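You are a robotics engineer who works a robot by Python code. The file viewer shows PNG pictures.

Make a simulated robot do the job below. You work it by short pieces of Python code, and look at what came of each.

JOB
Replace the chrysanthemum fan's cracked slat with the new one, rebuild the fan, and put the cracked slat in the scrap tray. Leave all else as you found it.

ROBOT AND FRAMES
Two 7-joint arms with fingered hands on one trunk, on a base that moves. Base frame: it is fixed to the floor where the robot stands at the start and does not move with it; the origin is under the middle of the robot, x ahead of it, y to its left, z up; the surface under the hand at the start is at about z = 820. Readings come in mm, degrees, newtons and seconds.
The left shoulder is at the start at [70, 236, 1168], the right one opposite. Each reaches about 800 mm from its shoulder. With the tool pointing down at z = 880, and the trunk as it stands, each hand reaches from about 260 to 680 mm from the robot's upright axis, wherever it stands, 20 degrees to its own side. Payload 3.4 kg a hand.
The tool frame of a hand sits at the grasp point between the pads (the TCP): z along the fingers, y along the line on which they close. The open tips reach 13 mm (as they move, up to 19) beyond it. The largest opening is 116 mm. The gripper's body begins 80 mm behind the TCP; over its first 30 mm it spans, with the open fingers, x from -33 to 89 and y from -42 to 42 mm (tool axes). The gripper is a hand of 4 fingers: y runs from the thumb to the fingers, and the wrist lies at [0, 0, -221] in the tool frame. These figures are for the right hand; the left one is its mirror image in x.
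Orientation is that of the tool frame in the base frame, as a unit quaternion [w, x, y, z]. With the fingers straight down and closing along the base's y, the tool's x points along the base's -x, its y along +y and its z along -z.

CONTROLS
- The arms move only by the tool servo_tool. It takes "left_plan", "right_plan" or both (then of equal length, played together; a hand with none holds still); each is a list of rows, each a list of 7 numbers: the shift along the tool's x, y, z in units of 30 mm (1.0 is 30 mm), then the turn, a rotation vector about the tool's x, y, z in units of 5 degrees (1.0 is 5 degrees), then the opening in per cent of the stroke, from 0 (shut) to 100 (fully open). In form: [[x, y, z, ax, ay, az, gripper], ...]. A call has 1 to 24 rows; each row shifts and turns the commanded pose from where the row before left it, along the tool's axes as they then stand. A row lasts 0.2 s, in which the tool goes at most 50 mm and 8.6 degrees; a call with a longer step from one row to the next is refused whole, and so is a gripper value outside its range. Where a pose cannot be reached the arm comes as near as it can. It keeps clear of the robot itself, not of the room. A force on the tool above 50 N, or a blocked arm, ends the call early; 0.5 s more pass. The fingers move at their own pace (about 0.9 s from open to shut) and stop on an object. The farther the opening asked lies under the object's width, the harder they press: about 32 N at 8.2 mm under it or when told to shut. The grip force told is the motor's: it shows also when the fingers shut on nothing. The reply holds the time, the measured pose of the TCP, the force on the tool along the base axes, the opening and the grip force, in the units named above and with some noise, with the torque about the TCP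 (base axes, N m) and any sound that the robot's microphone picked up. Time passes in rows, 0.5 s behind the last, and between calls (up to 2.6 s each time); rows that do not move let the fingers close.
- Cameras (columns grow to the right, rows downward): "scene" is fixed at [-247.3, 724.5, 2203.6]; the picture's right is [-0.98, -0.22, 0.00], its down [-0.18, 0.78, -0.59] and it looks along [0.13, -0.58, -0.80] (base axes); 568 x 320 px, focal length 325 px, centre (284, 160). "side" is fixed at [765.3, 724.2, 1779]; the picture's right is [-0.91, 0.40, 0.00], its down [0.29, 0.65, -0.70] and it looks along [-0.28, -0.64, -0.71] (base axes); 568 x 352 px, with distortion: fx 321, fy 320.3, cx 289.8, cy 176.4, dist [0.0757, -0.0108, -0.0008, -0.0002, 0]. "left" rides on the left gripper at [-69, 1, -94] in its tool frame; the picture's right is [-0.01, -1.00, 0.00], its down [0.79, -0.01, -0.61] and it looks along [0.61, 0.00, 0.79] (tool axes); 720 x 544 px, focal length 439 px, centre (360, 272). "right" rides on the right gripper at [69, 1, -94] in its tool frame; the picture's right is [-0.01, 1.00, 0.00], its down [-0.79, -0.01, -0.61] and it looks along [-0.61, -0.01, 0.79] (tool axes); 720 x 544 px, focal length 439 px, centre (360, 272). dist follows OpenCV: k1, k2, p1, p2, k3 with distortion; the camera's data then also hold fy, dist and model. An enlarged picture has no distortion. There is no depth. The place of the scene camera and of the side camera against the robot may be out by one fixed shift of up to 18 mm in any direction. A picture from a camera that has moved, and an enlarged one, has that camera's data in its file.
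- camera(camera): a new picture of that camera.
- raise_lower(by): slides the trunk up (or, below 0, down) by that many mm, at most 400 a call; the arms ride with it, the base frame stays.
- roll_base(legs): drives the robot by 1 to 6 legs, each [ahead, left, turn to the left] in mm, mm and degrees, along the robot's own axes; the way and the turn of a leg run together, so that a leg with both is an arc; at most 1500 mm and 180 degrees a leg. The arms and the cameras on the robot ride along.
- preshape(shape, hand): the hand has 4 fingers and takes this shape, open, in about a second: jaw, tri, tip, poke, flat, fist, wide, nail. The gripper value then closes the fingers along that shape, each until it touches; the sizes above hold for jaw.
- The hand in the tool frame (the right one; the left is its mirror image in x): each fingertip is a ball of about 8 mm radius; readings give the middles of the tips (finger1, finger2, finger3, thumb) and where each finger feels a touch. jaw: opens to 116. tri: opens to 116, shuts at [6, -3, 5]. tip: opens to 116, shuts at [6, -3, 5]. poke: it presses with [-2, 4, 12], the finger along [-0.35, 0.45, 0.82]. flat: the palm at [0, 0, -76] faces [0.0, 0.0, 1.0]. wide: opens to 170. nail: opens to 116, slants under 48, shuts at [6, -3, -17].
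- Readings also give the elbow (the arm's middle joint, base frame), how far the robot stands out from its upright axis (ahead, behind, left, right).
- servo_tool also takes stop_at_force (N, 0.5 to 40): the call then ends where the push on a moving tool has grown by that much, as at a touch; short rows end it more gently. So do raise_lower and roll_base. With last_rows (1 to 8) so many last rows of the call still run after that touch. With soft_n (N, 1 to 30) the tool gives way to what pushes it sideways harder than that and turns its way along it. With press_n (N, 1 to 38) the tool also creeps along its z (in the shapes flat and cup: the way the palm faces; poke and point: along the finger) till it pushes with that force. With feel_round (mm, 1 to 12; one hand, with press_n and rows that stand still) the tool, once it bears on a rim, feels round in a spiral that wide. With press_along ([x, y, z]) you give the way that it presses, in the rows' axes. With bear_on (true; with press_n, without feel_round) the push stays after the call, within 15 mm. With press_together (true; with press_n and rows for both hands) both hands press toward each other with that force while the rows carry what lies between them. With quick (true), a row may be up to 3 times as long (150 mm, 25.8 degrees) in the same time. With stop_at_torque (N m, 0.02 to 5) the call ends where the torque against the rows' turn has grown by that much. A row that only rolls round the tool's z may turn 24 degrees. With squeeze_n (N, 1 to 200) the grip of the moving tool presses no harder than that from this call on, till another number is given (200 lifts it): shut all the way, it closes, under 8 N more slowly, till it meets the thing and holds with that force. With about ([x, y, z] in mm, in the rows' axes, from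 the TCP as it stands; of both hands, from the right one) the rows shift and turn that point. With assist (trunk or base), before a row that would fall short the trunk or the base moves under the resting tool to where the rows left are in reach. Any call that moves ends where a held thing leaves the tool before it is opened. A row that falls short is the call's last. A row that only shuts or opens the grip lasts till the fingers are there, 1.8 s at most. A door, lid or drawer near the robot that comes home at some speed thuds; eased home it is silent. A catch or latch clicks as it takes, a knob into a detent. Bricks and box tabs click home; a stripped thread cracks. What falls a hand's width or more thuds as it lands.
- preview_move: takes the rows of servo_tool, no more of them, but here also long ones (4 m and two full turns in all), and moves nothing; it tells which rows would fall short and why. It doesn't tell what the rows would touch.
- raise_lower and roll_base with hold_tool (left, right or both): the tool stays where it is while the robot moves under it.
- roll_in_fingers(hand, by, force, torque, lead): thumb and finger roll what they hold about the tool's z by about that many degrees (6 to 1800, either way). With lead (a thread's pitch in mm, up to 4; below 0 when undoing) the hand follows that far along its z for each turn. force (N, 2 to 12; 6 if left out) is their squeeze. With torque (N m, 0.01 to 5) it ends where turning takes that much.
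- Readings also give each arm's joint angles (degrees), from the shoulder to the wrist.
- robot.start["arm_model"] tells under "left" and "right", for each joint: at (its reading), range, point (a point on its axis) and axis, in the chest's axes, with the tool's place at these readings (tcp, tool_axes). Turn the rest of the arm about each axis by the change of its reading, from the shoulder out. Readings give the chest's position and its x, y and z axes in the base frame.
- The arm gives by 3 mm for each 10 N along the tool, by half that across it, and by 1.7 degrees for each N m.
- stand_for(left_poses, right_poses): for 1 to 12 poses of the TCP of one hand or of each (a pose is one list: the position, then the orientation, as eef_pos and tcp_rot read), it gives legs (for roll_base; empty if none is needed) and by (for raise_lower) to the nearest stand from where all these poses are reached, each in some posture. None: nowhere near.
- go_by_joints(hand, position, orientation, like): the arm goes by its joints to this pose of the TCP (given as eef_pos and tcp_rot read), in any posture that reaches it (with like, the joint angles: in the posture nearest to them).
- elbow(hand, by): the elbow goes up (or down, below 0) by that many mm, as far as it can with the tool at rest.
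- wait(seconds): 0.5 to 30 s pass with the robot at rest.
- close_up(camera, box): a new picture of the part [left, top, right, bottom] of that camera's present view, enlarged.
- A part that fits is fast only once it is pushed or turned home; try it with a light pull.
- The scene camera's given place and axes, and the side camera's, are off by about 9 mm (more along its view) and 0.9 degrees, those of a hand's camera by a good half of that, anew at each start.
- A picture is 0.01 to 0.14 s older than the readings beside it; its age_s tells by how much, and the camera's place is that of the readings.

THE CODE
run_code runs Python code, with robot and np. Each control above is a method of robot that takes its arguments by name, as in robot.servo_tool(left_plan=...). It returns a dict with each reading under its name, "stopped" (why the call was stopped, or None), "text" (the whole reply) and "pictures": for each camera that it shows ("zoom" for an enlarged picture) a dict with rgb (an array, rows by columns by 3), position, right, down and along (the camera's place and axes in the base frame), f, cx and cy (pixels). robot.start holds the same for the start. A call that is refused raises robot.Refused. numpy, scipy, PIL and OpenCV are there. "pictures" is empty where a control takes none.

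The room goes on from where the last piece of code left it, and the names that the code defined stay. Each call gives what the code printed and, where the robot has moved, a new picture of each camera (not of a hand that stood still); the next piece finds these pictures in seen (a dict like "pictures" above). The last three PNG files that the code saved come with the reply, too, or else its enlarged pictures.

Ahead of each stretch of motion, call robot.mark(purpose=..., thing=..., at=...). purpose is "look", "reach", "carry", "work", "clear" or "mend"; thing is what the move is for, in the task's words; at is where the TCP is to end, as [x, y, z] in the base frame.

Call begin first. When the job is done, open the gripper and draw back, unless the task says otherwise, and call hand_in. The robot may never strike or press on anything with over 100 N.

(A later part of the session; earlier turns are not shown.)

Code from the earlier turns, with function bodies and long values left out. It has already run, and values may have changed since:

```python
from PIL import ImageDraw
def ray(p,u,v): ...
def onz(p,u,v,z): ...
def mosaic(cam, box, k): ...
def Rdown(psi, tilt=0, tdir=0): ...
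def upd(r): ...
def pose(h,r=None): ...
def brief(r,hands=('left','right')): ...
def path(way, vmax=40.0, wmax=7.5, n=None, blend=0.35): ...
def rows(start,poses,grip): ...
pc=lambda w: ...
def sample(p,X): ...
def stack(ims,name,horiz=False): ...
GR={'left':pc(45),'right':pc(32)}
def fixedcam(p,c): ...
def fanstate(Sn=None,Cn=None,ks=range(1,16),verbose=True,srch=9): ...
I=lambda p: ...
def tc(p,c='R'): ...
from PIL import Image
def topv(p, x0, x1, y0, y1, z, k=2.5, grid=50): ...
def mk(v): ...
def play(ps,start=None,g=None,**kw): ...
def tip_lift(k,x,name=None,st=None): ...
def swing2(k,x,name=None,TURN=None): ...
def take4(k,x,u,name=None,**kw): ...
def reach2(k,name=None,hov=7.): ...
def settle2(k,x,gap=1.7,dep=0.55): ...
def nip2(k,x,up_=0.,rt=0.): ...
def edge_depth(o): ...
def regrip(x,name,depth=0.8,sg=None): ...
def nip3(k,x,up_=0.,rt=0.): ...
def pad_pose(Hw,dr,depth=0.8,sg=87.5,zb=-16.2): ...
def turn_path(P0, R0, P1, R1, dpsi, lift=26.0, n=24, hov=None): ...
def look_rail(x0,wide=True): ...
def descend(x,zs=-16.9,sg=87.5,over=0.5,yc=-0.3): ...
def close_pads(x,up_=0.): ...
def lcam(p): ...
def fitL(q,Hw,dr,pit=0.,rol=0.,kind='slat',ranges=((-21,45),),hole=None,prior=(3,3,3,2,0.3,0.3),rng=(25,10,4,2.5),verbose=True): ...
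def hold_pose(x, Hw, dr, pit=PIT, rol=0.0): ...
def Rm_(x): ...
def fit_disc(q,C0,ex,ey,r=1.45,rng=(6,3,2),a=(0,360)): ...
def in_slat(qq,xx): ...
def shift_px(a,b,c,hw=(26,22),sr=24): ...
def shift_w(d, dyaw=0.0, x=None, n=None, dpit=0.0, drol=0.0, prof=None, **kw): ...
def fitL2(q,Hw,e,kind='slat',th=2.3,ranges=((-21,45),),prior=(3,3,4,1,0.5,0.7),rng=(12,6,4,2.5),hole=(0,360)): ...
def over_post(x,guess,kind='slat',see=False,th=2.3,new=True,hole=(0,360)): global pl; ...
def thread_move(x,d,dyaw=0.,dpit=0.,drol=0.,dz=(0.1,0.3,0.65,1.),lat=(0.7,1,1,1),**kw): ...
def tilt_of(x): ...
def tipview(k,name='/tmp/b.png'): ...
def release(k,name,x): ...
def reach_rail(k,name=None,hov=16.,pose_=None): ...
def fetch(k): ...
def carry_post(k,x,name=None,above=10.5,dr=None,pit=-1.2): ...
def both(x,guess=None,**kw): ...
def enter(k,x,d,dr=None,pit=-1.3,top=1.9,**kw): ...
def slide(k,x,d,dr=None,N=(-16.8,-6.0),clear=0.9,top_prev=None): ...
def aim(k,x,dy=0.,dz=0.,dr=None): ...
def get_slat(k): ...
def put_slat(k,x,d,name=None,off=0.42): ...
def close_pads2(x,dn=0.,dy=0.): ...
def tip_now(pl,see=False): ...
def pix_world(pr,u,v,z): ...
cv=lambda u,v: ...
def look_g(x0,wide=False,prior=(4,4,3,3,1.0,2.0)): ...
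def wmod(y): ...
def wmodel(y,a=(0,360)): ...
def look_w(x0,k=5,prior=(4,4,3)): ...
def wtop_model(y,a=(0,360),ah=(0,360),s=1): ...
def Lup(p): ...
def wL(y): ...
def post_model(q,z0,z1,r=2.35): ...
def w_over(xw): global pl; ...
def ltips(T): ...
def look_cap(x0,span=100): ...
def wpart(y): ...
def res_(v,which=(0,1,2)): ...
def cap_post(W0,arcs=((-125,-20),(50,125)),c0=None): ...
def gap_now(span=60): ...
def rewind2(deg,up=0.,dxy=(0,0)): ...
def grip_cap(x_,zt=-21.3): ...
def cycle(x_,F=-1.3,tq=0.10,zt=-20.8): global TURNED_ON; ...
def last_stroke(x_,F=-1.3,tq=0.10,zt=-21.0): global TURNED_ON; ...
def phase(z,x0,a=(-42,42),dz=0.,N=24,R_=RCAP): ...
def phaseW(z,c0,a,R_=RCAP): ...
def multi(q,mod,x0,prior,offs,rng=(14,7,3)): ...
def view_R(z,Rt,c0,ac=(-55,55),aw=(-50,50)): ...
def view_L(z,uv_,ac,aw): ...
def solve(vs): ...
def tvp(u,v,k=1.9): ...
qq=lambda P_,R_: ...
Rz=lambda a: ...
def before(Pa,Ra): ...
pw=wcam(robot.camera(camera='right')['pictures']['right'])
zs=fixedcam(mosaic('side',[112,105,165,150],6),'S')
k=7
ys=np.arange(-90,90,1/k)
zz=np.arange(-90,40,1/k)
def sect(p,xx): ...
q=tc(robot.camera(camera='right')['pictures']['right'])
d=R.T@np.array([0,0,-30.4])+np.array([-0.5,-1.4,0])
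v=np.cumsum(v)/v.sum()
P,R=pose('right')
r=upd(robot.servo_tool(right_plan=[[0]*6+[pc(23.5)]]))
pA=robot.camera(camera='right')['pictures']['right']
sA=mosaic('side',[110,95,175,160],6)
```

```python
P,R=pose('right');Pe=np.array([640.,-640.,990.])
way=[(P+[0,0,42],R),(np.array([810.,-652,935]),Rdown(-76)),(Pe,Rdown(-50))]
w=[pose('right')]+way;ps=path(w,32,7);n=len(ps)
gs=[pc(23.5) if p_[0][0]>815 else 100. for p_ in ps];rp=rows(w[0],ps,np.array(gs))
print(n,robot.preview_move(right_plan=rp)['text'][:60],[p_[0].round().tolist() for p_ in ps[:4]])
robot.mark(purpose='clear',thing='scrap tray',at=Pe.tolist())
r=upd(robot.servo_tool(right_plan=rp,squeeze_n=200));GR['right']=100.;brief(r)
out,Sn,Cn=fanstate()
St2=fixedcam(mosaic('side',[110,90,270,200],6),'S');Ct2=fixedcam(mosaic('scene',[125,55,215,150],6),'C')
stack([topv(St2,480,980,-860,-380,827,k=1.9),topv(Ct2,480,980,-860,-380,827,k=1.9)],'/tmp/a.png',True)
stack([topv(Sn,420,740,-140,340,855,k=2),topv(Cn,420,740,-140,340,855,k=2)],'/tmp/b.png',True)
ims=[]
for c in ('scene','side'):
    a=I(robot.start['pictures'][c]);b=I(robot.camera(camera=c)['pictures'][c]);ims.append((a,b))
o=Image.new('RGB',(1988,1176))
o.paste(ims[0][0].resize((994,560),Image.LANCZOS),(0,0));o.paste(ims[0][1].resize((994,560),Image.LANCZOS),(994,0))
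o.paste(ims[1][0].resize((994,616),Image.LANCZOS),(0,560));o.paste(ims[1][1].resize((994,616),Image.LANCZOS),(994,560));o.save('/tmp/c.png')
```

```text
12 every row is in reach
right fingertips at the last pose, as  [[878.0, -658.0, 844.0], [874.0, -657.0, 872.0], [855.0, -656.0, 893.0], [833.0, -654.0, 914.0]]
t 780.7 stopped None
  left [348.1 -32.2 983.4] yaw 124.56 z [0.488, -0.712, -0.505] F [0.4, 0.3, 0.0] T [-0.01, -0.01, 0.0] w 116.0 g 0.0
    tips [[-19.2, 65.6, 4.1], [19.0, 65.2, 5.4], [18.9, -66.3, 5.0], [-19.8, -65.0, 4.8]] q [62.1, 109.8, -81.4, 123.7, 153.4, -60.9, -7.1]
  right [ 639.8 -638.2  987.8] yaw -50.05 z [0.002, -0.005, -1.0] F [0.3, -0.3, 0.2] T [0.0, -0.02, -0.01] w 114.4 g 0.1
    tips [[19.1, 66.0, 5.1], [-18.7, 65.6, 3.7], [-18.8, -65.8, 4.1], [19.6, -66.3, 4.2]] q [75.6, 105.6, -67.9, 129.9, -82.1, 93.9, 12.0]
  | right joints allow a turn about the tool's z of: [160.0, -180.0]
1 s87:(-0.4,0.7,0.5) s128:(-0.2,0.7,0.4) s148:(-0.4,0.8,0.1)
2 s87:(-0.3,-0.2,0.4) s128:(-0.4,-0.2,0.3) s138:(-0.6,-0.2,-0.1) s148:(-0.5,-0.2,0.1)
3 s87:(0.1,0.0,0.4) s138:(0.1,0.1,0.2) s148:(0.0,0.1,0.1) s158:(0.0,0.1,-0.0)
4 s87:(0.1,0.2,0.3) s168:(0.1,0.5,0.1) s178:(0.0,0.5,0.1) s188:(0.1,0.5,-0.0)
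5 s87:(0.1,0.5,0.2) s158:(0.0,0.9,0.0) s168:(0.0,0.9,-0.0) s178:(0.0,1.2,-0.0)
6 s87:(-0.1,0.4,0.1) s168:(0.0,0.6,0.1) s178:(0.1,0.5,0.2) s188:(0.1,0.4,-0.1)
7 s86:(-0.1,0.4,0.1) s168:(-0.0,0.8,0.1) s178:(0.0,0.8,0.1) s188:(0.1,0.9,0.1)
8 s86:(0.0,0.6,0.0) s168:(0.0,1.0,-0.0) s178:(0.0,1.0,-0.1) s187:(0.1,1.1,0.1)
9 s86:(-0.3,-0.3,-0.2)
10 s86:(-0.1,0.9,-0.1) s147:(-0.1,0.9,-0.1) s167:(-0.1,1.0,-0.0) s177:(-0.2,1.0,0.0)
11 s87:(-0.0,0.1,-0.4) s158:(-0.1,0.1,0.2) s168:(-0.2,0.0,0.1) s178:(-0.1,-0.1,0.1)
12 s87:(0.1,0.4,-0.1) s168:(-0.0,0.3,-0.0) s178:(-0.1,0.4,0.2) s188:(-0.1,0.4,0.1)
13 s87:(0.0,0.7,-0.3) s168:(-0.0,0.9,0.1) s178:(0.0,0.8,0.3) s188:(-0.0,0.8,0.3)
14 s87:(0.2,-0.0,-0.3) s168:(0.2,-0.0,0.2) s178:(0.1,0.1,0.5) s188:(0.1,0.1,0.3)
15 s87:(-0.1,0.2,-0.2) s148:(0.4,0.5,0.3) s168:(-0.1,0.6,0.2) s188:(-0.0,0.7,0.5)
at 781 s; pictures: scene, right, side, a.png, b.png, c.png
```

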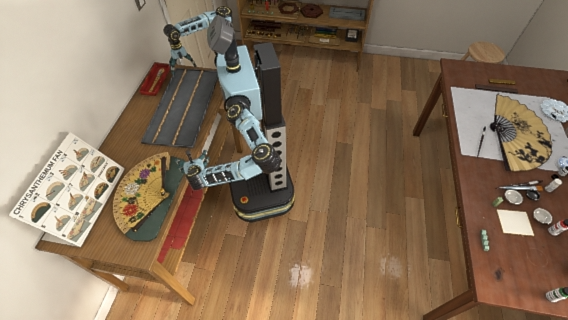

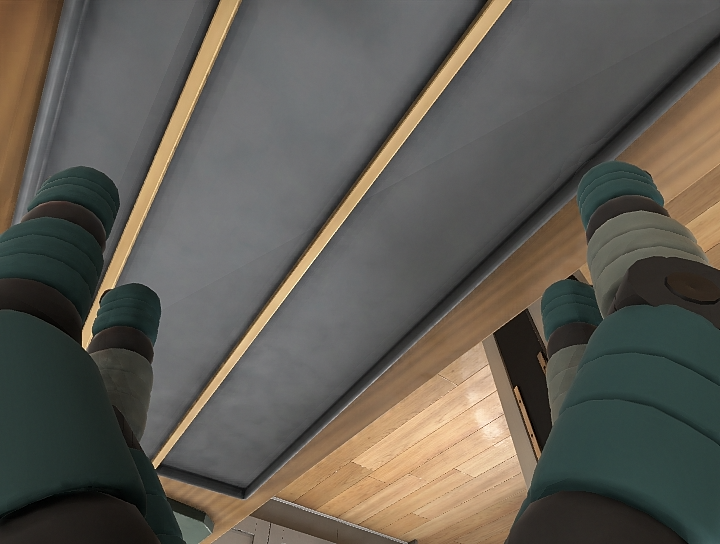

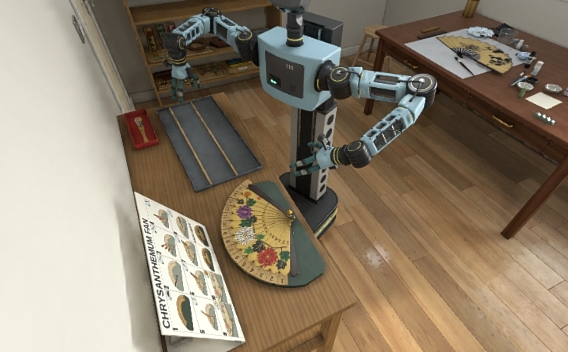

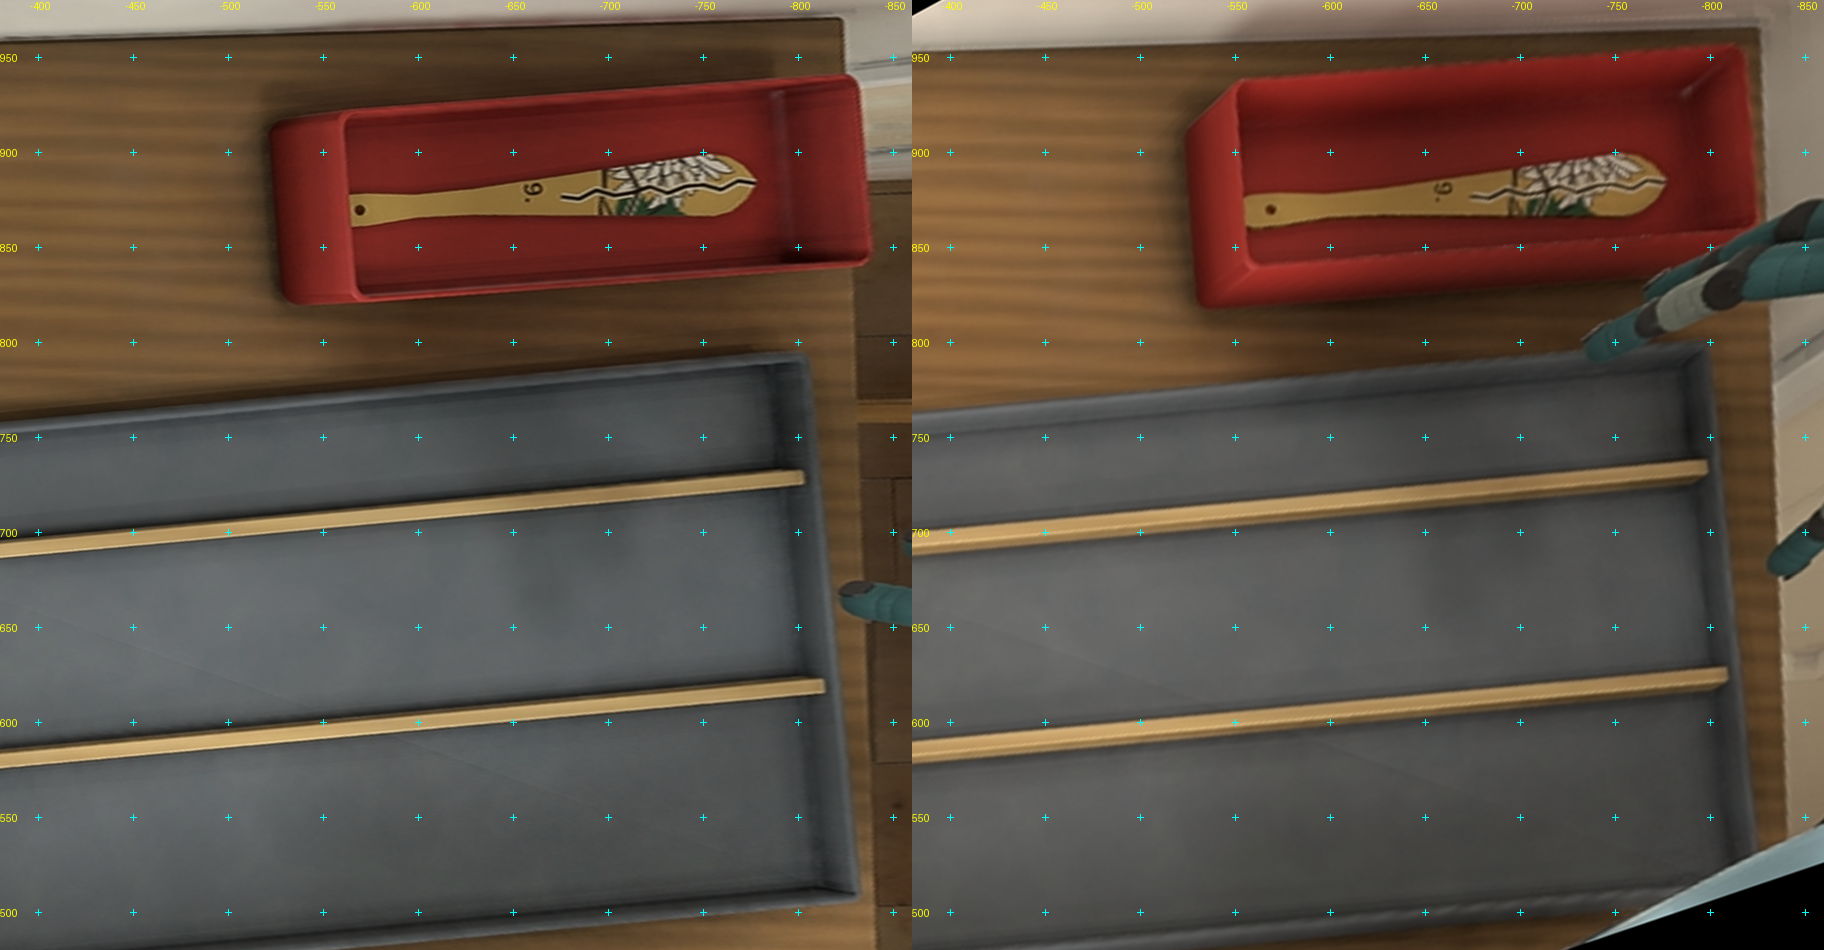

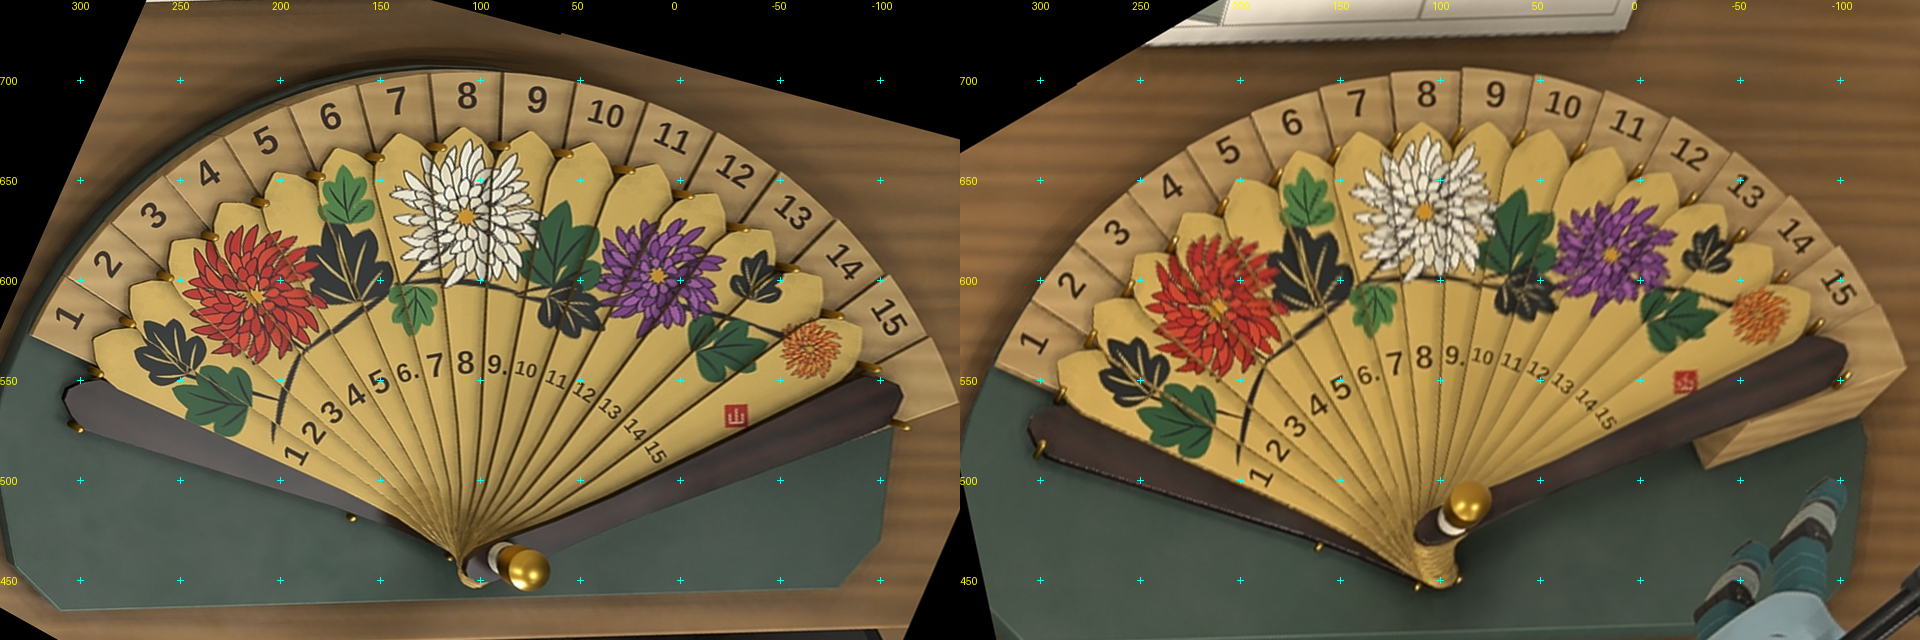

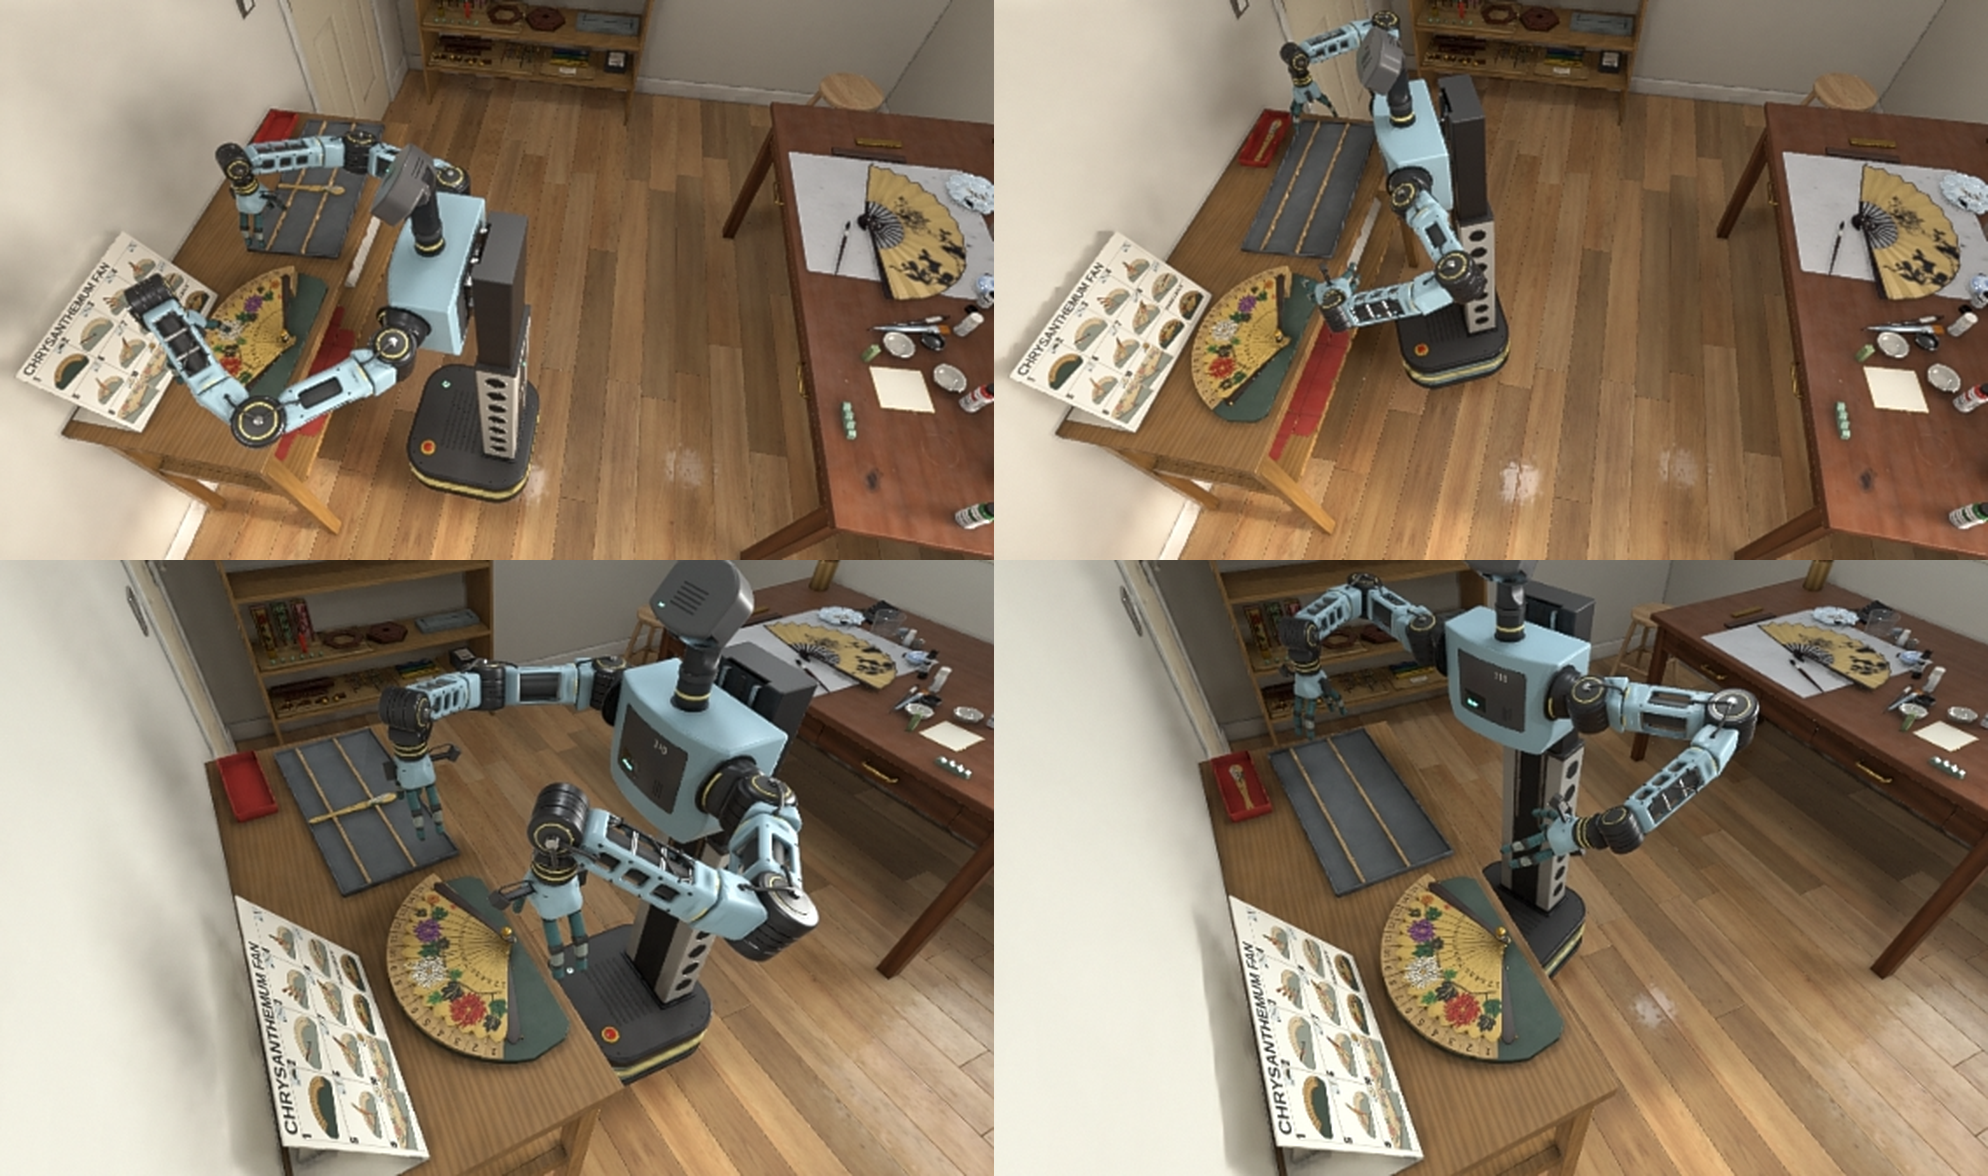

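Request:
hand_in()

```text
Handed in.
```

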